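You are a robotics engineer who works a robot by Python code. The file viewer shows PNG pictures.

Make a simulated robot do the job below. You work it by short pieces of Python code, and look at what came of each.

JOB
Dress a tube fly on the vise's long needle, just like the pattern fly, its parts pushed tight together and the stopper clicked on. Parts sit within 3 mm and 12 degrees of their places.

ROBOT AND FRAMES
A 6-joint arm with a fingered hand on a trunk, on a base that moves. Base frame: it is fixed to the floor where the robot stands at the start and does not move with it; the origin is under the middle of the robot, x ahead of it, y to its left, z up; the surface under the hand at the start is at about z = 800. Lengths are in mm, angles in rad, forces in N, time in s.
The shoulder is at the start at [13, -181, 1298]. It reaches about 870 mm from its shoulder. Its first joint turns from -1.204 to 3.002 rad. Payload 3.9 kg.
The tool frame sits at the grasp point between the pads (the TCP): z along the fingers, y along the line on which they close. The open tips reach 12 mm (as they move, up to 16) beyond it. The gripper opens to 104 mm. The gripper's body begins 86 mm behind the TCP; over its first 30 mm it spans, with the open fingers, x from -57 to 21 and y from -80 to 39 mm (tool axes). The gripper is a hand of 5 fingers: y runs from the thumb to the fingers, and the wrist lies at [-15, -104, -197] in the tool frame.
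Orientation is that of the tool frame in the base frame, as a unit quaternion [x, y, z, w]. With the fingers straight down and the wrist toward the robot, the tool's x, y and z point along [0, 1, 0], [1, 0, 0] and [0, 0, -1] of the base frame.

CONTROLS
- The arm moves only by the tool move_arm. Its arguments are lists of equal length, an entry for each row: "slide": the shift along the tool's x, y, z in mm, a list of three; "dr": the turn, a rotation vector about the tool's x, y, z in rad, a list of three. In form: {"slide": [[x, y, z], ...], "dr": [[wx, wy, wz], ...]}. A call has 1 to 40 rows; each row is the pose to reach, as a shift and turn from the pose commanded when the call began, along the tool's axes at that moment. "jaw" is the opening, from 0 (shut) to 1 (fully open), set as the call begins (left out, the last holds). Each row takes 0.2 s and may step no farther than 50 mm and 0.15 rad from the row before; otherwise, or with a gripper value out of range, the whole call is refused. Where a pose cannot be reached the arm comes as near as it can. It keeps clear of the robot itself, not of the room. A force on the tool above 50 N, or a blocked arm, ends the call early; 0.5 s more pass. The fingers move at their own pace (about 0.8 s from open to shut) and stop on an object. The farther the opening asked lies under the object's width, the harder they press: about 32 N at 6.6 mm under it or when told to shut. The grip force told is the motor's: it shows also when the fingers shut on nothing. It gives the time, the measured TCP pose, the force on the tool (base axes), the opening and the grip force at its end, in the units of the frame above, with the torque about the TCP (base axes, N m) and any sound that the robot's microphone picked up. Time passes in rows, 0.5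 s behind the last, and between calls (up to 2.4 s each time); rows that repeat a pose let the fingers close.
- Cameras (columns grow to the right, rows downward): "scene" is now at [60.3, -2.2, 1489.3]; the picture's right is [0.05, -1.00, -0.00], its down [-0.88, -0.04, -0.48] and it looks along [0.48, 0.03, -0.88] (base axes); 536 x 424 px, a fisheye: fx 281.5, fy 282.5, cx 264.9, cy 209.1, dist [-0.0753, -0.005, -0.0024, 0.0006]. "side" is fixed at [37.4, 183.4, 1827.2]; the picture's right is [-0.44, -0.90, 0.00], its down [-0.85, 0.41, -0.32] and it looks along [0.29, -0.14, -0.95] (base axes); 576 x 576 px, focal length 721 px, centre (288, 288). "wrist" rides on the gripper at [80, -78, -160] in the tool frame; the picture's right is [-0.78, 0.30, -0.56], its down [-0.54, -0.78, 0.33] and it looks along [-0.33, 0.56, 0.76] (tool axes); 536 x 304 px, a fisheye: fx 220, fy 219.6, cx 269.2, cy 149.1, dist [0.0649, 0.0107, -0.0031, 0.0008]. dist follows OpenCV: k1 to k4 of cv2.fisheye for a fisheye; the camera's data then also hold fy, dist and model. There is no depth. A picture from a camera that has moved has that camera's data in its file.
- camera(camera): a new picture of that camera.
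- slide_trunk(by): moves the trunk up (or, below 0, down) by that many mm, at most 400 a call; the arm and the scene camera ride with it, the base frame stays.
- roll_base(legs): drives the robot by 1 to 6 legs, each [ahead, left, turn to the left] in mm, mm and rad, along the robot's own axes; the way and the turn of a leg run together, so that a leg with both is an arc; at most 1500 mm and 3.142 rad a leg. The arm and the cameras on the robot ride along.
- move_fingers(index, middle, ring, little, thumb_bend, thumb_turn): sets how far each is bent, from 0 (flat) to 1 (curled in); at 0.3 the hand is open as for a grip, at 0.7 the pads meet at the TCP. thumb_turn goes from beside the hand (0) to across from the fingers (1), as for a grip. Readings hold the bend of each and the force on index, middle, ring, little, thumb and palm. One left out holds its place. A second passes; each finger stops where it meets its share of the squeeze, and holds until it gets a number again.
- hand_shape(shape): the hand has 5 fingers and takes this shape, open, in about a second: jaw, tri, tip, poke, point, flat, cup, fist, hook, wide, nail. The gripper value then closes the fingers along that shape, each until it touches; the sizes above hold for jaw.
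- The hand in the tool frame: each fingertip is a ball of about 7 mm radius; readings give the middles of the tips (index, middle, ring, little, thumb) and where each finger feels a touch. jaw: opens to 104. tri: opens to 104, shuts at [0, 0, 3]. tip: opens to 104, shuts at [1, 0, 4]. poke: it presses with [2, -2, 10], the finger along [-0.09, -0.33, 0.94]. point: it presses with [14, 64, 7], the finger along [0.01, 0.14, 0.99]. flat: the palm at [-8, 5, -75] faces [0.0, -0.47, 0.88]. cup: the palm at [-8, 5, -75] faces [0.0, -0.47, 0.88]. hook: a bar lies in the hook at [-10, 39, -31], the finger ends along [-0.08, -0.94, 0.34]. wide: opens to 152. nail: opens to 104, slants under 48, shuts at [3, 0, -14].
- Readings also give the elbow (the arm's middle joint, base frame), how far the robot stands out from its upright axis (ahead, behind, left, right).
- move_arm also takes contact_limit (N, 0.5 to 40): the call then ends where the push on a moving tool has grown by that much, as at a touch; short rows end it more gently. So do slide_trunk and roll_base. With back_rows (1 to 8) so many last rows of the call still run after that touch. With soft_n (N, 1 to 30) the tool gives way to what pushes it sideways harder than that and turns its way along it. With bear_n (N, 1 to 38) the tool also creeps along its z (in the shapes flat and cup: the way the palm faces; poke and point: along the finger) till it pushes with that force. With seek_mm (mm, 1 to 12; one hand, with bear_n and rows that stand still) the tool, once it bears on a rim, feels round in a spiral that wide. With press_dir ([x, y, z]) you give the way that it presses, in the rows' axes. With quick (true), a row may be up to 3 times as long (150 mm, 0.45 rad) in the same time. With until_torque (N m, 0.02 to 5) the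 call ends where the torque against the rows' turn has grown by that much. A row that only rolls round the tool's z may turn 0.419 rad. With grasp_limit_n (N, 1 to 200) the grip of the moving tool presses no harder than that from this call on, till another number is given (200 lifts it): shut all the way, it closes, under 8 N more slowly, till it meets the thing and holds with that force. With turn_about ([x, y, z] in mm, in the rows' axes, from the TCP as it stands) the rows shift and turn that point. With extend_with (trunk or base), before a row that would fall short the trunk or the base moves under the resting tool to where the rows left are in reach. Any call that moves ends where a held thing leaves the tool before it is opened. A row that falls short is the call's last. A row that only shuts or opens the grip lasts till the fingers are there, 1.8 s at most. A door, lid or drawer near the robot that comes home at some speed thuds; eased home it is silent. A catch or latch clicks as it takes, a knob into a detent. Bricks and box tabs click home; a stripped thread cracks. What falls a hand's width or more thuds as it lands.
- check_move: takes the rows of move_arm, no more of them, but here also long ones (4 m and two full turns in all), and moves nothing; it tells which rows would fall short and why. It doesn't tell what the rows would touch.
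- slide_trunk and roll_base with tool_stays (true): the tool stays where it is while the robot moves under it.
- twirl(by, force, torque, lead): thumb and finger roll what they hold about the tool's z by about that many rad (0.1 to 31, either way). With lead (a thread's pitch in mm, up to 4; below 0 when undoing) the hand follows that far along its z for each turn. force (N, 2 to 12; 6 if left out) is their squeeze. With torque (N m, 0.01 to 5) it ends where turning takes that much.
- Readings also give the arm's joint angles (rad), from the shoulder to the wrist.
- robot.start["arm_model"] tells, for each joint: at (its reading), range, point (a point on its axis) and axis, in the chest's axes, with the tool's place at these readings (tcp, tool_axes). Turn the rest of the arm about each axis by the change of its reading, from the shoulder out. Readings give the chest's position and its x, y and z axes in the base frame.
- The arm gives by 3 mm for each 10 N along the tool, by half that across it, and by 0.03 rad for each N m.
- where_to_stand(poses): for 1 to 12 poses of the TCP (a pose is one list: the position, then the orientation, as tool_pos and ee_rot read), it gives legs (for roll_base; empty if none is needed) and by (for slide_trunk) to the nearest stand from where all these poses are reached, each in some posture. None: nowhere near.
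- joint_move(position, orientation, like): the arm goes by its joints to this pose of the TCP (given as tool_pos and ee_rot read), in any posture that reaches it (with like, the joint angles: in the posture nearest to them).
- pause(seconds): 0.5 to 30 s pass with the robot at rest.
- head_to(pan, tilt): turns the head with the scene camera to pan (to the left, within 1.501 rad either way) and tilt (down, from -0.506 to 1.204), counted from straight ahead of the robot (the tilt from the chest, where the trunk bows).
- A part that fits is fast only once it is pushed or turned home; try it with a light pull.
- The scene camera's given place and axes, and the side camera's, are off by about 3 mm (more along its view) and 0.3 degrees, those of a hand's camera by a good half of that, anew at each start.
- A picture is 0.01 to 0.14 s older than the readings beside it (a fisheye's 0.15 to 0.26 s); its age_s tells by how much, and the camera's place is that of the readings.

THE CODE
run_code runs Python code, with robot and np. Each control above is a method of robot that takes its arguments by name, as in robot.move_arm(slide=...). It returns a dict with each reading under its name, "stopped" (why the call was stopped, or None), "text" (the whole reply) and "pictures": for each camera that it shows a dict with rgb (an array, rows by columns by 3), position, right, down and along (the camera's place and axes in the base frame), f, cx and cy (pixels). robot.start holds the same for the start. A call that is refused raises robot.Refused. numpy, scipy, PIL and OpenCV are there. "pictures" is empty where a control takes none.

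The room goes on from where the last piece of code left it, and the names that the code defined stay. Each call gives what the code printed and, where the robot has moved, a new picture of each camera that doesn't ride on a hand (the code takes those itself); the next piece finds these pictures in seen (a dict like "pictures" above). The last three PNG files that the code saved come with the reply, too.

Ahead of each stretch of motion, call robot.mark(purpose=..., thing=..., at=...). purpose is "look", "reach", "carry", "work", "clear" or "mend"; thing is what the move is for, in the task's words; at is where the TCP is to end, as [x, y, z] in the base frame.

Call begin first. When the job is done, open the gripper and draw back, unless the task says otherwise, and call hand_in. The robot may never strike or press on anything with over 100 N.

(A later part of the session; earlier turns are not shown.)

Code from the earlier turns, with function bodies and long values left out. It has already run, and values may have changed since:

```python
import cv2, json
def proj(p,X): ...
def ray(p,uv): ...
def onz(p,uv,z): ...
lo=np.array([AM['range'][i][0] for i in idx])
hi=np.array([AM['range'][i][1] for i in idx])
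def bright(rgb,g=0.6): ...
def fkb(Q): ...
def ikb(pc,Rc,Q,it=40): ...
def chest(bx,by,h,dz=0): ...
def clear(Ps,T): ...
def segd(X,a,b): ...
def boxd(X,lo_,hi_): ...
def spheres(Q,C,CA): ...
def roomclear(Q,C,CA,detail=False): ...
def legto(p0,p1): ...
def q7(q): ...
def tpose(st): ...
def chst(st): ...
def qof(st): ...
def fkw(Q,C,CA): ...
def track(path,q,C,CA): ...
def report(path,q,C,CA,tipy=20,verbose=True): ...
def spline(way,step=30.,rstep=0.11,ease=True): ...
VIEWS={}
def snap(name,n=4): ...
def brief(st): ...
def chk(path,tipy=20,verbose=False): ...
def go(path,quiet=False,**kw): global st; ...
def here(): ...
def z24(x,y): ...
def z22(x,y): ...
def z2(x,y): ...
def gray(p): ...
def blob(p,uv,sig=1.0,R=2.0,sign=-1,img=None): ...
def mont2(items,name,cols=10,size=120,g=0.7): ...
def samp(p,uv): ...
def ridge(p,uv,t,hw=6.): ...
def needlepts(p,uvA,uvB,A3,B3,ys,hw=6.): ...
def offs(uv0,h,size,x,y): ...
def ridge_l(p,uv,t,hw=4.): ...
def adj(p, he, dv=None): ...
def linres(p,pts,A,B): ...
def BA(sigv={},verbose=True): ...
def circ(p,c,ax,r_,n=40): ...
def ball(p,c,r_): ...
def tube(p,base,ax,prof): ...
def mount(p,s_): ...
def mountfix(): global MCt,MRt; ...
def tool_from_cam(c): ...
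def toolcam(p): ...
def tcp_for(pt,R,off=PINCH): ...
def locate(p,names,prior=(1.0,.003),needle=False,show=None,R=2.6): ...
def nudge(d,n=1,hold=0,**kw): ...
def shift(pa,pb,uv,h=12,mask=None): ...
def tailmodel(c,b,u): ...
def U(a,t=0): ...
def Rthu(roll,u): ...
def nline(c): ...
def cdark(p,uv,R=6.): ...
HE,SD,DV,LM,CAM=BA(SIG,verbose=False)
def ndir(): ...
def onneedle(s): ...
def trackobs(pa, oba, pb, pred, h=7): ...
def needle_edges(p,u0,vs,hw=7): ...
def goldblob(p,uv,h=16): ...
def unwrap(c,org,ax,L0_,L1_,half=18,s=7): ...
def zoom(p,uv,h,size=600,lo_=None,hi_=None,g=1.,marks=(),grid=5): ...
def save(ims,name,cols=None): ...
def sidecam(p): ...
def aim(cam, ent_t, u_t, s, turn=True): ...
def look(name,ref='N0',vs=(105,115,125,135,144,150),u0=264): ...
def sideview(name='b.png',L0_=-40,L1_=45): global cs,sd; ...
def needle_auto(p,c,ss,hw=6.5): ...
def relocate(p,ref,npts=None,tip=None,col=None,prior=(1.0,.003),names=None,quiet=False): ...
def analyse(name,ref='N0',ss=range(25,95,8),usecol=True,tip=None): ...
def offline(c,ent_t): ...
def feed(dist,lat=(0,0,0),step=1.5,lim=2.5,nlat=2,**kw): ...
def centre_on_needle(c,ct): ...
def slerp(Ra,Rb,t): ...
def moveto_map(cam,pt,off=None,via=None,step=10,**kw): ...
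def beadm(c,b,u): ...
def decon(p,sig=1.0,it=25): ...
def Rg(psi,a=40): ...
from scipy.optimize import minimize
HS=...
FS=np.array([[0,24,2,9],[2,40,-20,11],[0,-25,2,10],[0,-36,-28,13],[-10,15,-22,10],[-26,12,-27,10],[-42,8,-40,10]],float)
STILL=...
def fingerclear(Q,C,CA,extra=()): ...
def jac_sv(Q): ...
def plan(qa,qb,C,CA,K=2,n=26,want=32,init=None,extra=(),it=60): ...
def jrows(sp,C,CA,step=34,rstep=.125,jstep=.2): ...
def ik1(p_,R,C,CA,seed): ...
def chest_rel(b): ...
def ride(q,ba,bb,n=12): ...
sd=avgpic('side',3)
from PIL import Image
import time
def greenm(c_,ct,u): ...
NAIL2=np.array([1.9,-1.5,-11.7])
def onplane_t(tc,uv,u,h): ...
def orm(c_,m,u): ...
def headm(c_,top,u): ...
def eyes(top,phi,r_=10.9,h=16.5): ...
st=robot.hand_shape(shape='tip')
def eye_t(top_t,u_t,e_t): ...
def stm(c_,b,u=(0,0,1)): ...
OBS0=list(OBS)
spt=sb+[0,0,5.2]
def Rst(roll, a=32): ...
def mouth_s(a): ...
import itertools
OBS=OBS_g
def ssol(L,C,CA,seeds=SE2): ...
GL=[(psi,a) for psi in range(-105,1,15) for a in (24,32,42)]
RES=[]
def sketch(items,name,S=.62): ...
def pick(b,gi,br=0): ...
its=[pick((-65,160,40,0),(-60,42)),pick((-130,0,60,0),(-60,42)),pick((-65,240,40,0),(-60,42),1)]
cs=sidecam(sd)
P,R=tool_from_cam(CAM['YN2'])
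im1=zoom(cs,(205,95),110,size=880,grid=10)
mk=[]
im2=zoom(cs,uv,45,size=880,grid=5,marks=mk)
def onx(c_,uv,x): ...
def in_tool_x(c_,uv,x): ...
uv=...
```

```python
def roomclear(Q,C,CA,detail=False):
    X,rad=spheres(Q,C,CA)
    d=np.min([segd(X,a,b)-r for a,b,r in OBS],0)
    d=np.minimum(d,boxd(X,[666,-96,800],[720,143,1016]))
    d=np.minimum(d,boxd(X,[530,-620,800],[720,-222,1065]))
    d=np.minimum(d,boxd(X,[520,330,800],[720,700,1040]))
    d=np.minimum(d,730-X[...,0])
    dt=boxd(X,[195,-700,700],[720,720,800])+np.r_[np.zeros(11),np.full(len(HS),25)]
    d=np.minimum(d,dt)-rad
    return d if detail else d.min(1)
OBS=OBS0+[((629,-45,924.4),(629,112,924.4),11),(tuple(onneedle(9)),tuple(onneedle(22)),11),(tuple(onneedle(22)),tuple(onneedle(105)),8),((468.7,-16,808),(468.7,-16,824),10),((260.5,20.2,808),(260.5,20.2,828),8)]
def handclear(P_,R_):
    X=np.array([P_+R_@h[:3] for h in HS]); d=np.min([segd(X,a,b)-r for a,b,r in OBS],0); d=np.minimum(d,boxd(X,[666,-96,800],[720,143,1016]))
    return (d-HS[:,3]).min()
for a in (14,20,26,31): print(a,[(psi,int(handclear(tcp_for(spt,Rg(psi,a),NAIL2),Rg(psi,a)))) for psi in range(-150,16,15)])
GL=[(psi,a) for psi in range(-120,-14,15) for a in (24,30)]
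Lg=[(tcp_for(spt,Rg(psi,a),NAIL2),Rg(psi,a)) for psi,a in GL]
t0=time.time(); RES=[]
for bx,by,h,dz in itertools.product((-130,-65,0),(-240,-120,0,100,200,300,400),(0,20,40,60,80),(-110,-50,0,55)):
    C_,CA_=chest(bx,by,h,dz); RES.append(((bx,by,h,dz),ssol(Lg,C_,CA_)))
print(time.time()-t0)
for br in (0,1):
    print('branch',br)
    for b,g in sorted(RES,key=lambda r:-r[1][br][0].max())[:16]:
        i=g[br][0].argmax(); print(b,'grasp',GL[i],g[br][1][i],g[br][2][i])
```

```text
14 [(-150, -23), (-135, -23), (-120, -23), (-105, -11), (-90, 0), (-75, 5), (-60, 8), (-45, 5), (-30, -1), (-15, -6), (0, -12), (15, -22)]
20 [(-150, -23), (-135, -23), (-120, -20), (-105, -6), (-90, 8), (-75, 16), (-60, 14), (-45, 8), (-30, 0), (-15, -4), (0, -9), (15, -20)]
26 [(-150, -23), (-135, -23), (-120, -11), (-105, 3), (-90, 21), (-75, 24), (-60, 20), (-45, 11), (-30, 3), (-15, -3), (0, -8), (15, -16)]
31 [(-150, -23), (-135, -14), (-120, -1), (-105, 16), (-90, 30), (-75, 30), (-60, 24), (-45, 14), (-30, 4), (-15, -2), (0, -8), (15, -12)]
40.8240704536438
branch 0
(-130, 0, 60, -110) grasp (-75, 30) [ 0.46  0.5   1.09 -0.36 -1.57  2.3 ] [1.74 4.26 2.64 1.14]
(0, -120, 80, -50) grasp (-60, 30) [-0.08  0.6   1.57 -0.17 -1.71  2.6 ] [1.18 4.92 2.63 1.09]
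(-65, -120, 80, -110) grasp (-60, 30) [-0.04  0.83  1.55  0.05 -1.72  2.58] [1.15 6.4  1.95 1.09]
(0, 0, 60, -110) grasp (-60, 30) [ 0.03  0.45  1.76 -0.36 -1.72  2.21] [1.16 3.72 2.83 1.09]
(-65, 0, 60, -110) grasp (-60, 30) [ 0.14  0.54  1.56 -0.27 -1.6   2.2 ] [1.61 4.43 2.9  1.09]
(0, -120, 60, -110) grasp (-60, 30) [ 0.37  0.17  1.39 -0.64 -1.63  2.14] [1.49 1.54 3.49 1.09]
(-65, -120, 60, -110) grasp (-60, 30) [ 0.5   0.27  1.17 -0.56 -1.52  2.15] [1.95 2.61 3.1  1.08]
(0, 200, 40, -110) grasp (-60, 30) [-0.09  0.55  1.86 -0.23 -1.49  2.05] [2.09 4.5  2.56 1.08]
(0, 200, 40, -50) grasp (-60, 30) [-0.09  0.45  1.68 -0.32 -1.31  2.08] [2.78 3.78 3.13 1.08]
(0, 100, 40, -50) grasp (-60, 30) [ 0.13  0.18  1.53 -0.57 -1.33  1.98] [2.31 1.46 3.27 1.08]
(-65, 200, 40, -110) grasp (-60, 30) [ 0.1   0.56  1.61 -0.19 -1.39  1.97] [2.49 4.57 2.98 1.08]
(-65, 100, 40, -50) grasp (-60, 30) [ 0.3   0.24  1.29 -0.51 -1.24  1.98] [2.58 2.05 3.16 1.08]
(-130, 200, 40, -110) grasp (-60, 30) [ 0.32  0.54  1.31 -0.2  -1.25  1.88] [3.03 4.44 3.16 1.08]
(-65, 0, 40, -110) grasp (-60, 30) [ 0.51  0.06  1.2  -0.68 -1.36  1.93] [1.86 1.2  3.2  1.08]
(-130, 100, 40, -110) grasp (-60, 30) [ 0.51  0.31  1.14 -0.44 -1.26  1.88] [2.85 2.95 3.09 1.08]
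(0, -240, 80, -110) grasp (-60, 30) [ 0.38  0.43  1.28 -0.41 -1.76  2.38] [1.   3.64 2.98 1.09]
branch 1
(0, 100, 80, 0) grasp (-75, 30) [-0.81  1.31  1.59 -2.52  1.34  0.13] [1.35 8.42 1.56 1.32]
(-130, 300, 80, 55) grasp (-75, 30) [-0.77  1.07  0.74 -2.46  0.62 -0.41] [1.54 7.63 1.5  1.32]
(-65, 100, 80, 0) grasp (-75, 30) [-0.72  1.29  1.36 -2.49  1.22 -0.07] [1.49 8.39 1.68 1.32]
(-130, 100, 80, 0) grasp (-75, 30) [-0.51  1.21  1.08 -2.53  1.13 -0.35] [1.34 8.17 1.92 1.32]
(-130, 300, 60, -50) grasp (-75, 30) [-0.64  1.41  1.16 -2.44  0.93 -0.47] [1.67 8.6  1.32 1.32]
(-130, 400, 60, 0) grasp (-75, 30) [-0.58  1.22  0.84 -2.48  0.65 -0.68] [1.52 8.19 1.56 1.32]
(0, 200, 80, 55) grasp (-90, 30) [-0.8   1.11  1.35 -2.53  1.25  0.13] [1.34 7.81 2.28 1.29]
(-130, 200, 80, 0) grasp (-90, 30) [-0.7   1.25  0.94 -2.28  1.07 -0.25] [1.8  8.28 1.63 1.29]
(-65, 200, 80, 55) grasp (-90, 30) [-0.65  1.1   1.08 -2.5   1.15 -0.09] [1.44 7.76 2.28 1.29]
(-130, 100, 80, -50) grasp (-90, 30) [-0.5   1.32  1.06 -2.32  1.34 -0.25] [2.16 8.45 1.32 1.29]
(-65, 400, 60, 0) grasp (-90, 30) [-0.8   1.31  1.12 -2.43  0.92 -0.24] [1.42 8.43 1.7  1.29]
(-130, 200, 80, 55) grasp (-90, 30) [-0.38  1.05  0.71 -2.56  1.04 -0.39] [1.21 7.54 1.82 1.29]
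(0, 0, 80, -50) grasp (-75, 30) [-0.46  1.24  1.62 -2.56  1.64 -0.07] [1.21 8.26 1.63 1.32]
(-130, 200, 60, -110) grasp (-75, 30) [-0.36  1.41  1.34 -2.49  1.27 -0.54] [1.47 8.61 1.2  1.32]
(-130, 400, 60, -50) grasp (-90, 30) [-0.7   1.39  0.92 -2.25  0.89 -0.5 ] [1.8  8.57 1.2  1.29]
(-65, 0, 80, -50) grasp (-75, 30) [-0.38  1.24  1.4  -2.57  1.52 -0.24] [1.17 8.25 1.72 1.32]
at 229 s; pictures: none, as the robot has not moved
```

```python
def armclear(q,C_,CA_): return roomclear(np.array(q)[None],C_,CA_,detail=True)[0,:11].min()
aS=30
TL=[(r_,aS) for r_ in range(-180,180,20)]
Lt=[(tcp_for(onneedle(5),Rst(r_,a),mouth_s(a)),Rst(r_,a)) for r_,a in TL]
GL=[(psi,aS) for psi in (-80,-70,-60)]
Lg=[(tcp_for(spt,Rg(psi,a),NAIL2),Rg(psi,a)) for psi,a in GL]
for b in [(-65,200,40,-110),(-130,200,40,-110),(-100,200,30,-110),(-100,280,30,-110),(-65,200,40,-80),(-100,120,40,-110),(-65,300,20,-110),(-100,200,40,-140)]:
    C_,CA_=chest(*b); g=ssol(Lg,C_,CA_); t=ssol(Lt,C_,CA_)
    print(b)
    for i in range(len(GL)): print('   g',GL[i],g[0][1][i],g[0][2][i],'arm %d'%armclear(g[0][1][i],C_,CA_))
    for br in (0,1):
        print('   t br',br,[(TL[j][0],round(float(t[br][0][j]),2),t[br][1][j][3:].round(1).tolist()) for j in range(len(TL)) if t[br][0][j]>.7])
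```

```text
(-65, 200, 40, -110)
   g (-80, 30) [ 0.27  0.42  1.45 -0.39 -1.59  2.15] [1.67 3.53 3.19 0.87] arm 19
   g (-70, 30) [ 0.18  0.48  1.54 -0.3  -1.49  2.05] [2.05 4.   3.11 1.11] arm 24
   g (-60, 30) [ 0.1   0.56  1.61 -0.19 -1.39  1.97] [2.49 4.57 2.98 1.08] arm 26
   t br 0 []
   t br 1 []
(-130, 200, 40, -110)
   g (-80, 30) [ 0.49  0.43  1.11 -0.41 -1.43  2.13] [2.32 3.77 2.86 0.11] arm 2
   g (-70, 30) [ 0.4   0.48  1.22 -0.31 -1.34  2.  ] [2.65 4.03 3.06 0.53] arm 11
   g (-60, 30) [ 0.32  0.54  1.31 -0.2  -1.25  1.88] [3.03 4.44 3.16 1.08] arm 24
   t br 0 []
   t br 1 []
(-100, 200, 30, -110)
   g (-80, 30) [ 0.57  0.21  1.08 -0.59 -1.39  2.05] [ 2.43  2.38  2.98 -0.05] arm -1
   g (-70, 30) [ 0.5   0.24  1.19 -0.5  -1.31  1.89] [2.58 2.41 3.18 0.24] arm 5
   g (-60, 30) [ 0.44  0.29  1.29 -0.38 -1.23  1.73] [2.77 2.63 3.25 0.79] arm 17
   t br 0 []
   t br 1 []
(-100, 280, 30, -110)
   g (-80, 30) [ 0.46  0.37  1.18 -0.42 -1.37  2.01] [ 2.55  3.29  3.1  -0.08] arm -1
   g (-70, 30) [ 0.39  0.42  1.28 -0.32 -1.28  1.87] [2.9  3.58 3.23 0.11] arm 2
   g (-60, 30) [ 0.32  0.48  1.36 -0.19 -1.19  1.74] [3.26 4.01 3.28 0.64] arm 14
   t br 0 []
   t br 1 []
(-65, 200, 40, -80)
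   g (-80, 30) [ 0.26  0.4   1.37 -0.41 -1.51  2.19] [1.98 3.33 3.22 0.52] arm 11
   g (-70, 30) [ 0.18  0.45  1.46 -0.33 -1.41  2.09] [2.38 3.76 3.22 0.94] arm 20
   g (-60, 30) [ 0.09  0.52  1.53 -0.23 -1.3   1.99] [2.82 4.27 3.18 1.08] arm 28
   t br 0 []
   t br 1 []
(-100, 120, 40, -110)
   g (-80, 30) [ 0.53  0.26  1.12 -0.57 -1.5   2.16] [2.02 2.62 3.01 0.46] arm 10
   g (-70, 30) [ 0.45  0.29  1.24 -0.5  -1.42  2.01] [2.34 2.68 3.22 0.91] arm 19
   g (-60, 30) [ 0.38  0.34  1.34 -0.39 -1.34  1.88] [2.68 2.94 3.3  1.08] arm 24
   t br 0 []
   t br 1 []
(-65, 300, 20, -110)
   g (-80, 30) [ 0.5   0.19  1.2  -0.55 -1.32  1.9 ] [ 2.37  2.05  3.19 -0.26] arm -5
   g (-70, 30) [ 0.44  0.24  1.3  -0.43 -1.25  1.74] [ 2.55  2.22  3.26 -0.17] arm -3
   g (-60, 30) [ 0.39  0.29  1.37 -0.29 -1.17  1.58] [2.77 2.55 3.26 0.22] arm 4
   t br 0 [(0, 0.86, [-2.2, -1.5, -0.8])]
   t br 1 []
(-100, 200, 40, -140)
   g (-80, 30) [ 0.4   0.45  1.35 -0.37 -1.58  2.09] [1.69 3.81 3.09 0.73] arm 16
   g (-70, 30) [ 0.31  0.51  1.45 -0.27 -1.5   1.99] [2.04 4.23 3.07 0.61] arm 13
   g (-60, 30) [ 0.22  0.58  1.53 -0.15 -1.4   1.9 ] [2.44 4.78 2.96 0.86] arm 18
   t br 0 []
   t br 1 []
at 229 s; pictures: none, as the robot has not moved
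```

```python
aS=30
TL=[(r_,aS) for r_ in (-30,-15,0,15,30,45)]
Lt=[(tcp_for(onneedle(5),Rst(r_,a),mouth_s(a)),Rst(r_,a)) for r_,a in TL]
GL=[(psi,aS) for psi in (-72,-64,-56)]
Lg=[(tcp_for(spt,Rg(psi,a),NAIL2),Rg(psi,a)) for psi,a in GL]
t0=time.time(); RES=[]
for bx,by,h,dz in itertools.product((-120,-80,-40,0),(-120,-60,0,60,120,180,240),(35,45,55,65),(-75,-50,-25,0)):
    C_,CA_=chest(bx,by,h,dz); g=ssol(Lg,C_,CA_,seeds=[[.1,.4,1.4,-.4,-1.2,2.1]])
    if g[0][0].max()<.7: continue
    t=ssol(Lt,C_,CA_,seeds=[[-.8,.85,1.4,-2.4,-1.4,-1.],[-.7,.5,1.6,.5,1.1,1.9]]); RES.append(((bx,by,h,dz),g,t))
print(time.time()-t0,len(RES))
for br in (0,1):
    print('thread branch',br)
    for b,g,t in sorted(RES,key=lambda r:-min(r[1][0][0].max(),r[2][br][0].max()))[:10]:
        i=g[0][0].argmax(); j=t[br][0].argmax(); C_,CA_=chest(*b)
        print(b,GL[i][0],g[0][1][i],'%.2f arm %d'%(g[0][0][i],armclear(g[0][1][i],C_,CA_)),'| thread',TL[j][0],t[br][1][j],t[br][2][j],'arm %d'%armclear(t[br][1][j],C_,CA_))
TL2=[(r_,aS) for r_ in range(-180,180,20)]
Lt2=[(tcp_for(onneedle(5),Rst(r_,a),mouth_s(a)),Rst(r_,a)) for r_,a in TL2]
for b in [(-218,338,16,0),(-218,338,16,-80),(-250,200,30,-80),(-300,100,40,-80),(-300,0,20,-80),(-250,100,0,-80)]:
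    C_,CA_=chest(*b); t=ssol(Lt2,C_,CA_); print(b)
    for br in (0,1): print('   t br',br,[(TL2[j][0],round(float(t[br][0][j]),2),t[br][1][j][3:].round(1).tolist()) for j in range(len(TL2)) if t[br][0][j]>.7])
```

```text
12.5834219455719 106
thread branch 0
(-80, 0, 45, -75) -64 [ 0.5   0.16  1.08 -0.64 -1.34  2.1 ] 1.20 arm 26 | thread 0 [-0.74  0.93  1.79 -2.19 -1.02 -1.38] [1.65 5.82 2.4  1.08] arm 24
(-40, 0, 45, -50) -64 [ 0.39  0.11  1.18 -0.68 -1.35  2.13] 1.06 arm 24 | thread 0 [-0.76  0.79  1.8  -2.34 -1.02 -1.36] [1.56 4.82 2.7  1.08] arm 25
(-80, 60, 45, -50) -64 [ 0.37  0.26  1.18 -0.54 -1.3   2.1 ] 1.03 arm 22 | thread 0 [-0.85  0.99  1.66 -2.19 -1.22 -1.27] [1.2  7.17 2.42 1.08] arm 28
(-80, -60, 55, -75) -64 [ 0.48  0.26  1.08 -0.57 -1.42  2.2 ] 1.01 arm 22 | thread 15 [-0.87  0.9   1.96 -1.86 -0.98 -1.56] [1.11 4.51 2.32 1.08] arm 32
(0, -120, 65, -75) -64 [ 0.31  0.25  1.35 -0.57 -1.65  2.3 ] 1.20 arm 29 | thread 15 [-0.9   0.5   2.09 -2.02 -0.89 -1.76] [1.01 1.66 2.91 1.05] arm 23
(-120, 60, 45, -75) -64 [ 0.49  0.3   1.06 -0.5  -1.27  2.06] 1.00 arm 21 | thread 0 [-0.86  1.14  1.64 -2.05 -1.25 -1.26] [1.17 7.91 1.95 1.08] arm 28
(-40, -60, 45, -75) -64 [ 0.53  0.02  1.05 -0.77 -1.38  2.15] 0.98 arm 24 | thread 15 [-0.71  0.68  2.02 -2.14 -0.65 -1.49] [1.76 2.91 2.25 1.08] arm 36
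(-40, -120, 65, -75) -64 [ 0.38  0.31  1.21 -0.51 -1.58  2.3 ] 0.98 arm 21 | thread 15 [-0.88  0.65  2.03 -1.88 -0.96 -1.75] [1.1  2.87 2.8  1.07] arm 23
(0, -60, 55, -50) -64 [ 0.3   0.14  1.31 -0.67 -1.51  2.23] 1.12 arm 24 | thread 15 [-0.91  0.58  2.   -2.17 -0.87 -1.53] [0.98 2.33 2.82 1.08] arm 34
(-40, -60, 55, -75) -64 [ 0.39  0.21  1.25 -0.61 -1.51  2.19] 1.20 arm 30 | thread 15 [-0.91  0.77  2.02 -1.95 -0.94 -1.61] [0.98 3.42 2.54 1.08] arm 30
thread branch 1
(-80, 0, 45, -75) -64 [ 0.5   0.16  1.08 -0.64 -1.34  2.1 ] 1.20 arm 26 | thread 0 [-0.77  0.65  2.13  0.82  0.76  1.53] [1.51 5.22 1.25 1.08] arm 27
(-40, 0, 45, -75) -72 [ 0.46  0.09  1.16 -0.72 -1.49  2.2 ] 1.15 arm 25 | thread 0 [-0.84  0.5   2.17  0.65  0.73  1.59] [1.27 4.23 1.34 1.08] arm 28
(-40, -60, 55, -75) -64 [ 0.39  0.21  1.25 -0.61 -1.51  2.19] 1.20 arm 30 | thread 0 [-0.85  0.44  2.24  0.81  0.75  1.35] [1.1  3.79 1.37 1.08] arm 24
(0, -60, 55, -75) -64 [ 0.3   0.15  1.38 -0.66 -1.57  2.18] 1.20 arm 36 | thread 0 [-0.88  0.2   2.24  0.47  0.68  1.54] [1.09 2.11 1.7  1.08] arm 28
(0, -60, 55, -50) -64 [ 0.3   0.14  1.31 -0.67 -1.51  2.23] 1.12 arm 24 | thread 0 [-0.84  0.16  2.13  0.38  0.73  1.62] [1.26 1.72 2.25 1.08] arm 28
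(-40, 0, 45, -50) -64 [ 0.39  0.11  1.18 -0.68 -1.35  2.13] 1.06 arm 24 | thread 0 [-0.78  0.41  2.06  0.47  0.75  1.73] [1.5  3.49 1.81 1.08] arm 28
(-80, 60, 45, -50) -64 [ 0.37  0.26  1.18 -0.54 -1.3   2.1 ] 1.03 arm 22 | thread 0 [-0.89  0.75  2.    0.81  1.    1.64] [1.05 5.89 1.58 1.08] arm 28
(-80, -60, 55, -75) -64 [ 0.48  0.26  1.08 -0.57 -1.42  2.2 ] 1.01 arm 22 | thread 0 [-0.82  0.64  2.2   1.04  0.84  1.27] [1.27 5.19 1.39 1.08] arm 23
(-40, -60, 45, -75) -64 [ 0.53  0.02  1.05 -0.77 -1.38  2.15] 0.98 arm 24 | thread 0 [-0.64  0.21  2.11  0.24  0.53  1.83] [1.62 1.8  1.84 1.08] arm 28
(-40, -120, 55, -75) -56 [ 0.48  0.14  1.12 -0.66 -1.39  2.12] 0.96 arm 22 | thread 0 [-0.65  0.19  2.18  0.55  0.51  1.46] [1.32 1.56 1.22 1.08] arm 26
(-218, 338, 16, 0)
   t br 0 [(60, 1.08, [2.5, -0.8, 1.1]), (80, 1.08, [2.2, -0.9, 1.7]), (100, 1.07, [1.9, -1.2, 2.1]), (120, 1.07, [1.6, -1.7, 2.3])]
   t br 1 [(40, 0.89, [-0.5, 1.1, -2.8]), (60, 1.08, [-0.7, 1.0, -2.3]), (80, 1.08, [-1.0, 1.1, -1.8]), (100, 1.07, [-1.3, 1.4, -1.5]), (120, 1.06, [-1.7, 1.7, -1.3])]
(-218, 338, 16, -80)
   t br 0 [(100, 1.07, [2.1, -1.2, 2.2]), (120, 0.99, [1.7, -1.8, 2.5])]
   t br 1 [(40, 1.08, [-0.3, 0.9, -2.7]), (60, 0.92, [-0.4, 0.8, -2.3]), (80, 0.86, [-0.7, 1.0, -1.7]), (100, 1.07, [0.0, 1.0, -1.8]), (120, 0.7, [-1.6, 1.8, -1.1])]
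(-250, 200, 30, -80)
   t br 0 [(20, 1.08, [-2.6, -0.8, -0.3])]
   t br 1 [(20, 0.86, [0.5, 0.7, 2.6])]
(-300, 100, 40, -80)
   t br 0 [(20, 1.08, [-2.4, -0.7, -0.5])]
   t br 1 [(20, 0.74, [1.0, 0.6, 2.2]), (140, 1.07, [-1.3, 1.7, -0.5])]
(-300, 0, 20, -80)
   t br 0 [(0, 0.83, [2.5, -0.8, -0.1]), (20, 0.97, [1.9, -0.4, 0.8]), (40, 1.08, [1.1, -0.6, 1.7]), (60, 1.08, [0.8, -0.9, 2.2]), (80, 1.07, [0.8, -1.2, 2.5]), (100, 1.07, [0.9, -1.5, 2.7])]
   t br 1 [(40, 1.08, [-1.4, 0.5, -2.1]), (60, 1.08, [-1.9, 0.7, -1.4]), (80, 1.07, [-2.0, 1.1, -1.0]), (100, 1.07, [-2.0, 1.4, -0.7]), (120, 1.07, [-2.1, 1.7, -0.6])]
(-250, 100, 0, -80)
   t br 0 [(0, 0.77, [2.2, -1.0, 0.1]), (20, 1.08, [1.7, -0.8, 0.8]), (40, 1.08, [1.2, -0.9, 1.5]), (60, 1.08, [1.0, -1.2, 1.9]), (80, 1.08, [0.9, -1.5, 2.2]), (100, 1.06, [0.9, -1.7, 2.5])]
   t br 1 [(40, 1.08, [-1.5, 0.8, -2.2]), (60, 1.08, [-1.9, 1.0, -1.6]), (80, 1.08, [-2.0, 1.3, -1.2]), (100, 1.08, [-2.1, 1.6, -0.9]), (120, 0.81, [-2.2, 1.8, -0.8])]
at 229 s; pictures: none, as the robot has not moved
```

```python
BOX=[([666,-96,800],[720,143,1016]),([530,-620,800],[720,-222,1065]),([520,330,800],[720,700,1040])]
RACKS=[([236,-160,800],[286,200,817]),([445,-122,800],[495,166,817]),([594,-106,800],[690,152,808])]
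def roomclear(Q,C,CA,detail=False):
    X,rad=spheres(Q,C,CA)
    d=np.min([segd(X,a,b)-r for a,b,r in OBS]+[boxd(X,*b) for b in BOX],0)
    d=np.minimum(d,730-X[...,0])
    dt=np.min([boxd(X,[195,-700,700],[720,720,800])]+[boxd(X,*b) for b in RACKS],0)+np.r_[np.zeros(11),np.full(len(HS),25)]
    d=np.minimum(d,dt)-rad
    return d if detail else d.min(1)
def evalS(x,verbose=False):
    bx,by,h,dz,psi,roll=x; C_,CA_=chest(bx,by,h,dz); Rg_=Rg(psi,aS); Rt_=Rst(roll,aS)
    L=[(tcp_for(spt,Rg_,NAIL2),Rg_),(tcp_for(spt+[0,0,14],Rg_,NAIL2),Rg_),(tcp_for(onneedle(9),Rt_,mouth_s(aS)),Rt_),(tcp_for(onneedle(-40),Rt_,mouth_s(aS)),Rt_)]
    pc=np.array([CA_.T@(p_-C_) for p_,_ in L]); Rc=np.array([CA_.T@R for _,R in L])
    Q,e,J=ikb(pc,Rc,np.array([[.35,.2,1.3,-.6,-1.5,2.2]]*2+[[-.85,.35,2.2,.5,.7,1.7]]*2),it=14)
    T,Rt,Ps,As=fkb(Q); m=np.minimum(Q-lo,hi-Q).min(1); cl=clear(Ps,T); sv=np.linalg.svd(J,compute_uv=False)[:,-1]; rc=roomclear(Q,C_,CA_,detail=True)
    D=np.c_[m/.22,cl/35,sv/38,rc[:,:11].min(1)/30,rc[:,11:].min(1)/20]
    if verbose: print(Q); print(D); print(rc[:,:11].min(1),rc[:,11:].min(1))
    return np.log(np.exp(-8*D).sum())/8+e.max()*.1+max(0,bx+5)*.05
best=None
for x0 in ([-15,-60,55,-80,-64,15],[-40,0,48,-75,-66,15],[-10,-110,62,-80,-64,15]):
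    r_=minimize(lambda y:evalS(np.array(x0)+y*[20,20,4,12,4,6]),np.zeros(6),method='Powell',options=dict(maxfev=700,xtol=.03,ftol=1e-3))
    x=np.array(x0)+r_.x*[20,20,4,12,4,6]; print(x,r_.fun)
    if best is None or r_.fun<best[0]: best=(r_.fun,x)
evalS(best[1],True)
```

```text
[ -7.15 -81.97  54.67 -69.57 -62.13   6.83] -0.5739167514610828
[-36.79 -25.47  45.88 -69.64 -64.87   5.62] -0.5423463442928681
[-33.09 -41.66  47.57 -69.29 -63.04   5.86] -0.5482973805615752
[[ 0.36  0.12  1.29 -0.68 -1.51  2.18]
 [ 0.37  0.12  1.32 -0.68 -1.54  2.15]
 [-0.81  0.1   2.26  0.46  0.5   1.59]
 [-0.98  0.32  2.3   0.72  0.7   1.45]]
[[2.26 0.93 2.64 1.03 1.27]
 [2.11 0.96 2.69 0.79 0.78]
 [1.13 0.97 0.98 0.78 1.07]
 [0.8  2.72 1.02 1.26 2.95]]
[30.91 23.76 23.47 37.8 ] [25.35 15.55 21.32 58.94]
at 229 s; pictures: none, as the robot has not moved
```

```python
TL=[(r_,aS) for r_ in (0,10,20)]
Lt=[(tcp_for(onneedle(9),Rst(r_,a),mouth_s(a)),Rst(r_,a)) for r_,a in TL]
RES=[]
for bx,by,h,dz in itertools.product((-340,-280,-220,-160,-100),(-240,-160,-80,0,80,160),(-15,0,15,30,45),(-80,)):
    C_,CA_=chest(bx,by,h,dz); t=ssol(Lt,C_,CA_,seeds=[[0,.8,1.3,2,-.8,.3],[0.2,.4,1.3,1.2,-.6,1.],[-.8,.85,1.4,-2.4,-1.4,-1.],[-.7,.5,1.6,.5,1.1,1.9],[0,.3,1.5,-.6,.5,2.6]]); RES.append(((bx,by,h,dz),t))
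for br in (0,1):
    print('branch',br)
    L_=[]
    for b,t in RES:
        for j in range(3):
            q=t[br][1][j]; D=t[br][2][j]
            if t[br][0][j]>.9 and (br==1 or q[3]>0):
                ac=armclear(q,*chest(*b)); L_.append((min(D[0]/1.4,D[1]/1.5,D[2]/1.7,ac/30),b,TL[j][0],q,D,ac))
    for sc_,b,r_,q,D,ac in sorted(L_,key=lambda z:-z[0])[:14]: print('%.2f'%sc_,b,r_,q,D,'arm %d'%ac)
```

```text
branch 0
1.03 (-280, 160, 15, -80) 20 [ 0.27  0.68  1.35  2.39 -0.65  0.52] [1.89 5.44 1.76 0.97] arm 39
1.03 (-220, 160, 0, -80) 20 [ 0.33  0.36  1.49  1.92 -0.79  0.77] [3.05 3.04 1.75 0.97] arm 39
0.98 (-160, 160, 0, -80) 20 [ 0.13  0.45  1.74  1.98 -0.69  0.81] [3.11 3.72 1.67 0.97] arm 40
0.95 (-100, 80, 0, -80) 20 [-0.07  0.21  2.03  1.6  -0.68  0.98] [1.94 1.74 1.61 0.97] arm 41
0.94 (-280, 160, 0, -80) 20 [ 0.55  0.3   1.16  1.93 -0.88  0.66] [2.8  2.97 1.6  0.97] arm 39
0.93 (-160, 80, 0, -80) 20 [ 0.12  0.17  1.83  1.6  -0.73  0.95] [2.28 1.4  1.69 0.97] arm 40
0.92 (-280, 80, 0, -80) 20 [ 0.51  0.13  1.27  1.72 -0.8   0.73] [2.12 1.64 1.56 0.97] arm 39
0.87 (-100, 160, 0, -80) 20 [-0.07  0.57  1.92  2.13 -0.58  0.74] [2.36 4.67 1.47 0.97] arm 39
0.86 (-340, 160, 15, -80) 20 [ 0.54  0.58  1.    2.26 -0.82  0.49] [2.41 4.89 1.47 0.97] arm 39
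0.80 (-220, 80, 0, -80) 20 [ 0.3   0.14  1.59  1.64 -0.76  0.87] [2.18 1.2  1.69 0.97] arm 40
0.79 (-340, 80, 15, -80) 20 [ 0.52  0.43  1.15  2.07 -0.68  0.58] [3.18 3.85 1.35 0.97] arm 39
0.73 (-280, 80, 15, -80) 20 [ 0.28  0.49  1.49  2.04 -0.54  0.71] [3.28 4.03 1.24 0.97] arm 39
0.73 (-280, 80, -15, -80) 20 [ 0.73 -0.14  0.91  1.63 -0.95  0.55] [1.05 1.47 1.24 0.97] arm 39
0.70 (-220, 160, -15, -80) 20 [ 0.53  0.03  1.25  1.67 -1.03  0.74] [1.72 1.06 1.85 0.97] arm 39
branch 1
0.80 (-160, -80, 45, -80) 20 [-0.48  0.82  2.21  1.86  0.49  0.97] [1.23 5.88 1.36 0.97] arm 41
0.77 (-340, -240, 30, -80) 20 [ 0.67 -0.03  0.72 -0.59  0.43  2.73] [1.08 1.48 1.42 0.97] arm 34
0.76 (-100, -160, 45, -80) 20 [-0.35  0.44  2.24  2.25  0.29  0.28] [1.09 2.85 1.3  0.97] arm 40
0.76 (-100, 0, 30, -80) 20 [-0.44  0.31  2.02 -0.28  0.23  2.74] [1.06 2.61 1.68 0.97] arm 33
0.75 (-280, -240, 45, -80) 10 [ 0.29  0.16  1.29 -0.06  0.3   2.27] [2.25 1.35 1.27 0.97] arm 28
0.72 (-160, -160, 45, -80) 20 [-0.23  0.55  2.1   2.27  0.28  0.39] [1.64 4.44 1.23 0.97] arm 40
0.72 (-220, 0, 45, -80) 20 [-0.67  1.17  2.05  1.65  0.77  1.5 ] [1.85 8.04 1.22 0.97] arm 47
0.71 (-340, -240, 45, -80) 10 [ 0.48  0.22  0.97 -0.14  0.44  2.39] [2.44 2.19 1.66 0.97] arm 21
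0.69 (-160, 0, 45, -80) 10 [-0.72  0.97  2.11  1.34  0.79  1.43] [1.61 7.19 1.17 0.97] arm 26
0.66 (-100, 0, 45, -80) 10 [-0.84  0.88  2.25  1.28  0.8   1.34] [1.07 5.81 1.13 0.97] arm 24
0.66 (-220, -80, 45, -80) 20 [-0.34  0.84  2.04  1.84  0.4   1.08] [1.89 6.49 1.13 0.97] arm 41
0.63 (-220, 0, 45, -80) 10 [-0.54  0.94  1.93  1.26  0.67  1.6 ] [2.32 7.04 1.07 0.97] arm 29
0.61 (-340, 0, 45, -80) 10 [-0.06  0.73  1.34  0.43  0.56  2.37] [2.53 5.79 1.04 0.97] arm 22
0.60 (-160, 0, 45, -80) 20 [-0.84  1.23  2.21  1.68  0.95  1.39] [1.19 7.1  1.02 0.97] arm 45
at 229 s; pictures: none, as the robot has not moved
```

```python
out=[]
for bx,by,h,dz,psi in itertools.product((-70,-40,-10),(60,120,180,240),(35,42,49,56),(-90,-75),(-70,-62)):
    C_,CA_=chest(bx,by,h,dz); Rg_=Rg(psi,aS)
    L=[(tcp_for(spt,Rg_,NAIL2),Rg_),(tcp_for(spt+[0,0,14],Rg_,NAIL2),Rg_)]
    Q,e,J=ikb(np.array([CA_.T@(p_-C_) for p_,_ in L]),np.array([CA_.T@R for _,R in L]),np.array([[.1,.45,1.5,-.4,-1.4,2.1]]*2),it=12)
    rc=roomclear(Q,C_,CA_,detail=True); out.append((rc[1,:11].min(),rc[0,:11].min(),(bx,by,h,dz,psi),Q[0],rc[0,:11].round(),np.minimum(Q-lo,hi-Q).min()))
for o in sorted(out,key=lambda z:-min(z[0],z[1]))[:22]: print('%d %d'%o[:2],o[2],o[3],o[4],'%.2f'%o[5])
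```

```text
32 35 (-10, 120, 49, -90, -70) [ 0.02  0.43  1.7  -0.37 -1.64  2.22] [86. 36. 40. 41. 45. 37. 41. 66. 81. 62. 55.] 0.32
31 37 (-10, 60, 49, -75, -62) [ 0.11  0.29  1.6  -0.49 -1.51  2.1 ] [104.  38.  37.  41.  41.  37.  37.  60.  74.  55.  58.] 0.46
31 33 (-40, 60, 49, -90, -62) [ 0.18  0.34  1.54 -0.44 -1.51  2.07] [113.  34.  33.  43.  42.  37.  38.  60.  74.  55.  58.] 0.46
30 34 (-10, 60, 49, -75, -70) [ 0.17  0.26  1.53 -0.55 -1.59  2.18] [96. 40. 39. 40. 40. 34. 43. 66. 80. 62. 55.] 0.38
29 33 (-40, 60, 49, -90, -70) [ 0.25  0.31  1.47 -0.5  -1.59  2.16] [106.  36.  37.  42.  39.  34.  43.  66.  80.  62.  55.] 0.39
28 31 (-10, 180, 42, -90, -70) [ 0.03  0.43  1.7  -0.36 -1.56  2.14] [102.  31.  35.  41.  36.  33.  44.  66.  79.  62.  55.] 0.41
28 34 (-40, 120, 49, -90, -70) [ 0.09  0.46  1.6  -0.34 -1.6   2.21] [101.  43.  38.  37.  41.  34.  41.  66.  80.  62.  55.] 0.37
28 33 (-70, 60, 49, -90, -62) [ 0.25  0.37  1.43 -0.41 -1.46  2.07] [127.  44.  34.  39.  38.  34.  38.  60.  74.  55.  58.] 0.51
28 34 (-10, 180, 42, -90, -62) [-0.04  0.49  1.76 -0.29 -1.47  2.08] [107.  42.  36.  38.  38.  35.  38.  60.  74.  55.  58.] 0.50
27 35 (-40, 60, 49, -75, -62) [ 0.18  0.33  1.5  -0.45 -1.47  2.09] [117.  47.  38.  37.  37.  35.  37.  60.  74.  55.  58.] 0.50
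27 34 (-10, 60, 56, -90, -70) [ 0.03  0.44  1.68 -0.37 -1.72  2.31] [78. 38. 35. 40. 47. 41. 38. 66. 82. 62. 55.] 0.25
27 32 (-40, 60, 49, -75, -70) [ 0.24  0.3   1.43 -0.51 -1.55  2.18] [110.  47.  40.  35.  36.  32.  43.  66.  80.  62.  55.] 0.42
27 35 (-10, 120, 49, -90, -62) [-0.05  0.49  1.76 -0.31 -1.55  2.17] [94. 42. 38. 36. 40. 40. 36. 60. 75. 55. 58.] 0.41
27 27 (-10, 120, 42, -75, -62) [ 0.1   0.29  1.62 -0.47 -1.44  2.01] [114.  38.  27.  43.  39.  32.  39.  60.  73.  55.  58.] 0.53
26 31 (-70, 60, 49, -90, -70) [ 0.32  0.34  1.35 -0.48 -1.53  2.16] [120.  42.  39.  37.  34.  31.  44.  66.  80.  62.  55.] 0.44
26 34 (-10, 120, 49, -75, -70) [ 0.02  0.42  1.66 -0.39 -1.6   2.24] [91. 48. 34. 35. 40. 35. 40. 66. 81. 62. 55.] 0.37
27 26 (-10, 60, 49, -90, -70) [ 0.18  0.27  1.57 -0.54 -1.63  2.16] [93. 26. 36. 46. 43. 36. 44. 66. 80. 62. 55.] 0.34
25 30 (-10, 180, 42, -75, -70) [ 0.02  0.41  1.66 -0.38 -1.52  2.15] [107.  42.  39.  36.  32.  31.  44.  66.  80.  62.  55.] 0.45
25 32 (-40, 180, 42, -90, -62) [ 0.04  0.5   1.65 -0.26 -1.42  2.05] [122.  47.  34.  37.  35.  32.  38.  60.  74.  55.  58.] 0.54
26 25 (-10, 60, 42, -75, -62) [ 0.23  0.14  1.5  -0.62 -1.42  1.99] [118.  38.  26.  44.  39.  32.  40.  60.  73.  55.  58.] 0.54
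25 33 (-10, 60, 56, -90, -62) [-0.04  0.49  1.75 -0.31 -1.63  2.25] [89. 43. 36. 34. 42. 46. 34. 60. 76. 55. 58.] 0.33
25 34 (-40, 120, 49, -90, -62) [ 0.02  0.52  1.66 -0.28 -1.51  2.15] [108.  48.  36.  35.  37.  38.  36.  60.  75.  55.  58.] 0.46
at 229 s; pictures: none, as the robot has not moved
```

```python
FS_tip=FS.copy()
FS=np.array([[2,19,-13.5,7.5],[2,32,-14,8],[2,45,-32,10],[2.5,-19.5,-14.7,8.5],[2,-38,-24,11],[-10,25,-32,9],[-26.5,14.5,-34.5,9],[-41,9,-42,8]],float)
EXTRA=[]; STILL=STILL[:3]+[((624,86.3,808),(624,86.3,817),6)]
def fingerclear(Q,C,CA,extra=()):
    T,Rt,Ps,As=fkb(Q); X=np.stack([T+Rt@h[:3] for h in FS],1)@CA.T+C
    d=np.min([segd(X,a,b)-r_ for a,b,r_ in OBS+EXTRA+STILL+list(extra)]+[boxd(X,*b) for b in BOX],0)-FS[:,3]
    return np.minimum(d,X[...,2]-808-FS[:,3]+12).min(1)
bS=np.array([-35,95,np.radians(49)]); dzS=-90; psiS=-67; RS=Rg(psiS,aS)
CT,CAT=chst(st); bT=np.array(st['robot x, y, heading'])
CS,CAS=chest_rel(bS); CS=CS+[0,0,dzS]; print(CS,chest(-35,95,49,-90)[0])
qg=ik1(tcp_for(spt,RS,NAIL2),RS,CS,CAS,[.1,.45,1.5,-.4,-1.4,2.1]); print('qg',qg,armclear(qg,CS,CAS))
for tcp,psi in (((590,-150,838),-92),((540,-160,840),-92),((490,-170,840),-95),((540,-130,840),-80),((480,-150,840),-80),((560,-110,840),-70),((500,-130,840),-65)):
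    q=ik1(tcp,Rg(psi,aS+4),CS,CAS,qg); rd=ride(q,bT,bS,n=20)
    low=[roomclear(q[None],CS+[0,0,z],CAS)[0] for z in (90,60,30,0)]
    print(tcp,psi,q,'ride',rd[:,:2].min(0).round(),'atT',rd[0,2:].round(),'lower',np.round(low),int(fingerclear(q[None],CS,CAS)[0]))
```

```text
[ -48.24   73.73 1207.7 ] [ -49.97   70.92 1207.  ]
qg [ 0.11  0.41  1.6  -0.39 -1.57  2.16] 35.35486533371922
Traceback (most recent call last):
  File "code157", line 13, in <module>
    q=ik1(tcp,Rg(psi,aS+4),CS,CAS,qg); rd=ride(q,bT,bS,n=20)
  File "code88", line 35, in ik1
    Q,e,J=ikb((CA.T@(np.array(p_)-C))[None],(CA.T@R)[None],np.array(seed,float)[None],it=60); assert e[0]<1,e; return Q[0]
                                                                                                     ^^^^^^
AssertionError: [61.87]
at 229 s; pictures: none, as the robot has not moved
```

```python
for dq in ([-.5,0,0,0,0,0],[-.45,0,.1,0,.2,0],[-.45,-.1,.15,-.1,.3,-.2],[-.5,-.1,.25,-.1,.4,-.3],[-.35,-.15,.2,-.2,.3,-.2],[-.4,-.15,.35,-.3,.4,-.4],[-.55,0,.15,-.2,.5,-.4],[-.6,0,.1,-.5,.6,-.5]):
    q=qg+dq; rd=ride(q,bT,bS,n=20)
    low=[roomclear(q[None],CS+[0,0,z],CAS)[0] for z in (90,60,30,0)]
    print(q,'atS',fkw(q,CS,CAS)[0][0].round(),'ride',rd[:,:2].min(0).round(),'atT',rd[0,2:].round(),'lower',np.round(low),int(fingerclear(q[None],CS,CAS)[0]))
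```

```text
[-0.39  0.41  1.6  -0.39 -1.57  2.16] atS [467. -99. 653.] ride [ -7. -51.] atT [ 97. -99. 743.] lower [  5.  -3. -32. -44.] -141
[-0.34  0.41  1.7  -0.39 -1.37  2.16] atS [515.  -8. 683.] ride [-28. -18.] atT [186. -49. 773.] lower [-22. -23. -31. -27.] -107
[-0.34  0.31  1.75 -0.49 -1.27  1.96] atS [496.  39. 688.] ride [-32. -16.] atT [196.   1. 778.] lower [-31. -17.  -9. -23.] -103
[-0.39  0.31  1.85 -0.49 -1.17  1.86] atS [489.  65. 710.] ride [-43.   1.] atT [205.  27. 800.] lower [-43. -20.  -3. -14.] -81
[-0.24  0.26  1.8  -0.59 -1.27  1.96] atS [524.  92. 743.] ride [-44.   6.] atT [249.  30. 833.] lower [-44. -35.  -9.  -3.] -49
[-0.29  0.26  1.95 -0.69 -1.17  1.76] atS [522. 115. 802.] ride [-43.  31.] atT [259.  50. 892.] lower [-24. -29. -37. -15.] 6
[-0.44  0.41  1.75 -0.59 -1.07  1.76] atS [513.  20. 701.] ride [-31. -13.] atT [200. -25. 791.] lower [-31. -18. -24. -33.] -94
[-0.49  0.41  1.7  -0.89 -0.97  1.66] atS [518.   8. 717.] ride [-12. -13.] atT [198. -37. 807.] lower [-12.  -5. -25. -44.] -86
at 229 s; pictures: none, as the robot has not moved
```

```python
cands=[((x_,y_,z_),psi,a) for x_ in (440,500,560) for y_ in (-100,-150) for z_ in (845,880) for psi in (-80,-65,-50,-35) for a in (30,42)]
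L=[(np.array(c_[0],float),Rg(c_[1],c_[2])) for c_ in cands]
s_,Q_,D_=ssol(L,CS,CAS,seeds=[qg,[-.3,.7,1.7,0,-1.3,2.3]])[0]
qn=qof(st); out=[]
for cnd,sc_,q,D in zip(cands,s_,Q_,D_):
    if sc_<1: continue
    rd=ride(q,bT,bS,n=12); low=min(roomclear(q[None],CS+[0,0,z],CAS)[0] for z in (90,60,30,0))
    if min(rd[:,:2].min(),low)<28: continue
    PT=rd[0,2:]; ln=np.linalg.norm(PT-[330,10,1000])+np.linalg.norm(np.array(cnd[0])-[624,86,830])
    out.append((ln+120*(np.linalg.norm(q-qn)+np.linalg.norm(q-qg)),cnd,q,rd[:,:2].min(0).round(),PT.round(),round(low),D))
for o in sorted(out,key=lambda z:z[0])[:12]: print(round(o[0]),*o[1:])
```

```text
at 229 s; pictures: none, as the robot has not moved
```

```python
for cnd,sc_,q,D in zip(cands,s_,Q_,D_):
    if cnd[0][2]!=880 and cnd[2]==30: continue
    if sc_<.3: continue
    rd=ride(q,bT,bS,n=12); low=min(roomclear(q[None],CS+[0,0,z],CAS)[0] for z in (90,60,30,0))
    print(cnd,q,D,'ride',rd[:,:2].min(0).round(),'low',round(low),rd[0,2:].round())
```

```text
at 229 s; pictures: none, as the robot has not moved
```

```python
for cnd,sc_,q,D in list(zip(cands,s_,Q_,D_))[::5]: print(cnd,round(sc_,2),q,D)
print(fkw(qg,CS,CAS)[0][0]); X,rad=spheres(qg[None],CS,CAS); print(X[0,:11].round())
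```

```text
((440, -100, 845), -80, 30) -9.0 [-1.1   1.27  2.49  0.23 -1.88 -2.82] [ 0.1   4.4   0.29 -0.13]
((440, -100, 845), -50, 42) -9.0 [-1.52  1.35  2.28 -0.61 -1.49 -2.67] [-1.46  4.48  0.7   1.17]
((440, -100, 880), -65, 30) -9.0 [-0.88  0.69  2.49 -0.36 -1.92  2.58] [0.09 3.46 0.08 0.6 ]
((440, -100, 880), -35, 42) -9.0 [-1.47  1.3   2.34 -0.92 -1.24 -2.74] [-1.28  3.66  0.55  2.31]
((440, -150, 845), -50, 30) -9.0 [-1.27  0.87  2.26 -0.6  -1.5   3.  ] [-0.47  4.42  0.    1.06]
((440, -150, 880), -80, 42) -9.0 [-1.35  1.24  2.49 -0.13 -1.91 -2.66] [-0.81  3.81  0.39  1.28]
((440, -150, 880), -35, 30) -9.0 [-1.21  0.83  2.56 -0.09 -1.14  2.43] [-0.23  3.53  0.3   0.37]
((500, -100, 845), -65, 42) -9.0 [-1.32  1.45  2.28 -0.19 -1.54 -2.63] [-0.67  5.07  0.32 -0.16]
((500, -100, 880), -80, 30) -9.0 [-0.69  0.88  2.42  0.14 -2.26  2.95] [-1.03  5.14  0.27 -1.51]
((500, -100, 880), -50, 42) -9.0 [-1.28  1.32  2.35 -0.42 -1.35 -2.9 ] [-0.52  4.3   0.4  -0.13]
((500, -150, 845), -65, 30) -9.0 [-0.9   0.82  2.4   0.1  -1.79  2.75] [ 0.47  4.67  0.23 -0.12]
((500, -150, 845), -35, 42) -9.0 [-1.23  1.08  2.13 -0.81 -0.7  -2.89] [-0.32  5.23  0.44 -0.1 ]
((500, -150, 880), -50, 30) -9.0 [-1.03  0.91  2.52  0.15 -1.62  2.64] [-0.02  4.02  0.49 -0.69]
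((560, -100, 845), -80, 42) -9.0 [-1.07  1.53  2.18  0.27 -1.59 -2.62] [ 0.33  7.18  0.28 -1.7 ]
((560, -100, 845), -35, 30) -9.0 [-0.99  1.18  2.3   0.26 -0.9   2.44] [ 0.63  5.99  0.58 -1.5 ]
((560, -100, 880), -65, 42) -9.0 [-0.65  0.81  2.24 -0.15 -1.7   2.71] [ 1.11  5.82  0.06 -1.84]
((560, -150, 845), -80, 30) -9.0 [-0.67  0.98  2.24  0.41 -2.02  3.02] [-0.09  6.97  0.27 -1.71]
((560, -150, 845), -50, 42) -9.0 [-1.22  1.33  2.09 -0.42 -0.96 -2.81] [-0.29  6.36  0.69  0.23]
((560, -150, 880), -65, 30) -9.0 [-0.84  1.06  2.41  0.43 -1.98  2.99] [ 0.03  5.48  0.54 -1.81]
((560, -150, 880), -35, 42) -9.0 [-1.05  1.11  2.33  0.12 -0.76  2.55] [ 0.41  5.43  0.33 -0.58]
[628.42  86.63 801.78]
[[208. -41. 999.]
 [250. -53. 909.]
 [323.  16. 895.]
 [356.  55. 901.]
 [390.  93. 908.]
 [423. 132. 915.]
 [456. 171. 921.]
 [485. 139. 965.]
 [494. 129. 979.]
 [476. 145. 975.]
 [518. 117. 927.]]
at 229 s; pictures: none, as the robot has not moved
```

```python
GL=[(psi,aS) for psi in (-90,-80,-70,-60)]
Lg=[(tcp_for(spt,Rg(psi,a),NAIL2),Rg(psi,a)) for psi,a in GL]
out=[]
for bx,by,h in itertools.product((-160,-120,-80,-40,0),(200,260,320,380),(40,50,60,70)):
    C_,CA_=chest(bx,by,h,0); s_,Q_,D_=ssol(Lg,C_,CA_,seeds=[[-0.6,1.24,1.1,-2.5,1.,-0.4],[0,.8,.8,3.0,1,-.8]])[1]
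    for i in range(len(GL)):
        if s_[i]>.9:
            ac=armclear(Q_[i],C_,CA_); D=D_[i]; out.append((min(D[0]/1.3,D[2]/1.7,ac/38,D[3]/1.1),(bx,by,h),GL[i][0],Q_[i],D,round(ac)))
for o in sorted(out,key=lambda z:-z[0])[:20]: print('%.2f'%o[0],*o[1:])
TL=[(r_,aS) for r_ in (0,10,20,30)]
Lt=[(tcp_for(onneedle(9),Rst(r_,a),mouth_s(a)),Rst(r_,a)) for r_,a in TL]
out2=[]
for bx,by,h in itertools.product((-300,-240,-180,-120,-60),(60,140,220,300,380),(-15,0,15,30)):
    C_,CA_=chest(bx,by,h,0); s_,Q_,D_=ssol(Lt,C_,CA_,seeds=[[0,.6,1.3,-1.1,.8,-2.4],[-.5,.6,1.4,0,1.1,2.7]])[1]
    for i in range(len(TL)):
        if s_[i]>.8:
            ac=armclear(Q_[i],C_,CA_); D=D_[i]; out2.append((min(D[0]/1.3,D[1]/1.4,D[2]/1.6,ac/25),(bx,by,h),TL[i][0],Q_[i],D,round(ac)))
for r_ in (0,10,20,30):
    print('roll',r_)
    for o in sorted([o for o in out2 if o[2]==r_ and o[3][5]<0],key=lambda z:-z[0])[:7]: print('%.2f'%o[0],*o[1:])
```

```text
1.08 (-80, 380, 60) -90 [-0.66  1.27  1.08 -2.48  0.99 -0.33] [1.54 8.31 1.84 1.29] 46
1.08 (-120, 260, 70) -90 [-0.52  1.21  0.99 -2.47  1.12 -0.35] [1.56 8.17 1.84 1.29] 46
1.08 (-160, 260, 70) -70 [-0.59  1.23  0.91 -2.5   0.77 -0.57] [1.46 8.23 1.84 1.27] 55
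1.07 (-120, 260, 70) -80 [-0.68  1.27  1.07 -2.46  0.97 -0.32] [1.59 8.34 1.82 1.36] 50
1.05 (-40, 200, 70) -90 [-0.6   1.23  1.37 -2.52  1.37 -0.07] [1.37 8.21 1.83 1.29] 46
1.05 (-160, 260, 70) -80 [-0.44  1.19  0.85 -2.52  0.93 -0.57] [1.36 8.09 1.87 1.36] 50
1.04 (-80, 380, 60) -80 [-0.8   1.32  1.14 -2.51  0.83 -0.29] [1.39 8.45 1.77 1.36] 50
1.04 (-120, 380, 60) -80 [-0.55  1.23  0.93 -2.52  0.81 -0.57] [1.35 8.2  1.91 1.36] 50
1.01 (0, 200, 70) -90 [-0.69  1.25  1.52 -2.51  1.41  0.06] [1.41 8.28 1.72 1.29] 46
1.01 (-120, 320, 70) -90 [-0.71  1.26  0.94 -2.34  0.95 -0.34] [1.75 8.29 1.72 1.29] 46
1.00 (-160, 320, 70) -80 [-0.59  1.21  0.76 -2.39  0.77 -0.59] [1.89 8.16 1.7  1.36] 50
0.99 (-120, 260, 70) -70 [-0.83  1.33  1.13 -2.5   0.81 -0.28] [1.29 8.47 1.74 1.27] 55
0.98 (-80, 260, 70) -90 [-0.72  1.29  1.19 -2.41  1.13 -0.14] [1.73 8.37 1.67 1.29] 46
0.97 (-120, 380, 70) -90 [-0.84  1.25  0.83 -2.23  0.78 -0.39] [1.26 8.27 1.7  1.29] 46
0.96 (-40, 200, 70) -80 [-0.73  1.3   1.45 -2.55  1.23 -0.05] [1.25 8.4  1.69 1.36] 50
0.95 (-120, 380, 60) -90 [-0.4   1.18  0.86 -2.55  0.97 -0.57] [1.24 8.06 1.9  1.29] 46
0.95 (-40, 320, 60) -90 [-0.65  1.27  1.33 -2.55  1.19 -0.17] [1.23 8.32 1.82 1.29] 46
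0.93 (0, 320, 60) -90 [-0.8   1.33  1.48 -2.53  1.21  0.01] [1.31 8.46 1.59 1.29] 46
0.93 (-80, 200, 70) -90 [-0.47  1.18  1.21 -2.56  1.33 -0.23] [1.21 8.07 1.96 1.29] 46
0.93 (-80, 200, 70) -80 [-0.61  1.25  1.29 -2.56  1.19 -0.22] [1.2  8.28 1.87 1.36] 50
roll 0
roll 10
roll 20
roll 30
0.96 (-60, 220, -15) 30 [ 0.1   0.22  1.25 -1.19  1.12 -2.69] [1.25 1.84 2.75 0.97] 26
0.83 (-120, 220, -15) 30 [ 0.29  0.16  1.02 -1.24  1.14 -2.73] [1.08 1.33 2.41 0.97] 27
0.79 (-120, 140, 0) 30 [ 0.01  0.24  1.36 -1.08  0.85 -2.74] [1.03 1.99 2.54 0.97] 28
0.79 (-60, 300, -15) 30 [ 0.2   0.35  1.06 -1.05  1.23 -2.75] [1.02 2.96 2.46 0.97] 28
0.71 (-180, 140, 0) 30 [ 0.21  0.2   1.12 -1.11  0.89 -2.77] [0.93 1.7  2.35 0.97] 28
0.71 (-60, 140, 0) 30 [-0.18  0.27  1.54 -1.02  0.81 -2.77] [0.92 2.27 2.67 0.97] 29
0.63 (-120, 220, 0) 30 [ 0.03  0.4   1.25 -0.89  0.94 -2.8 ] [0.82 3.36 2.62 0.97] 29
at 229 s; pictures: none, as the robot has not moved
```

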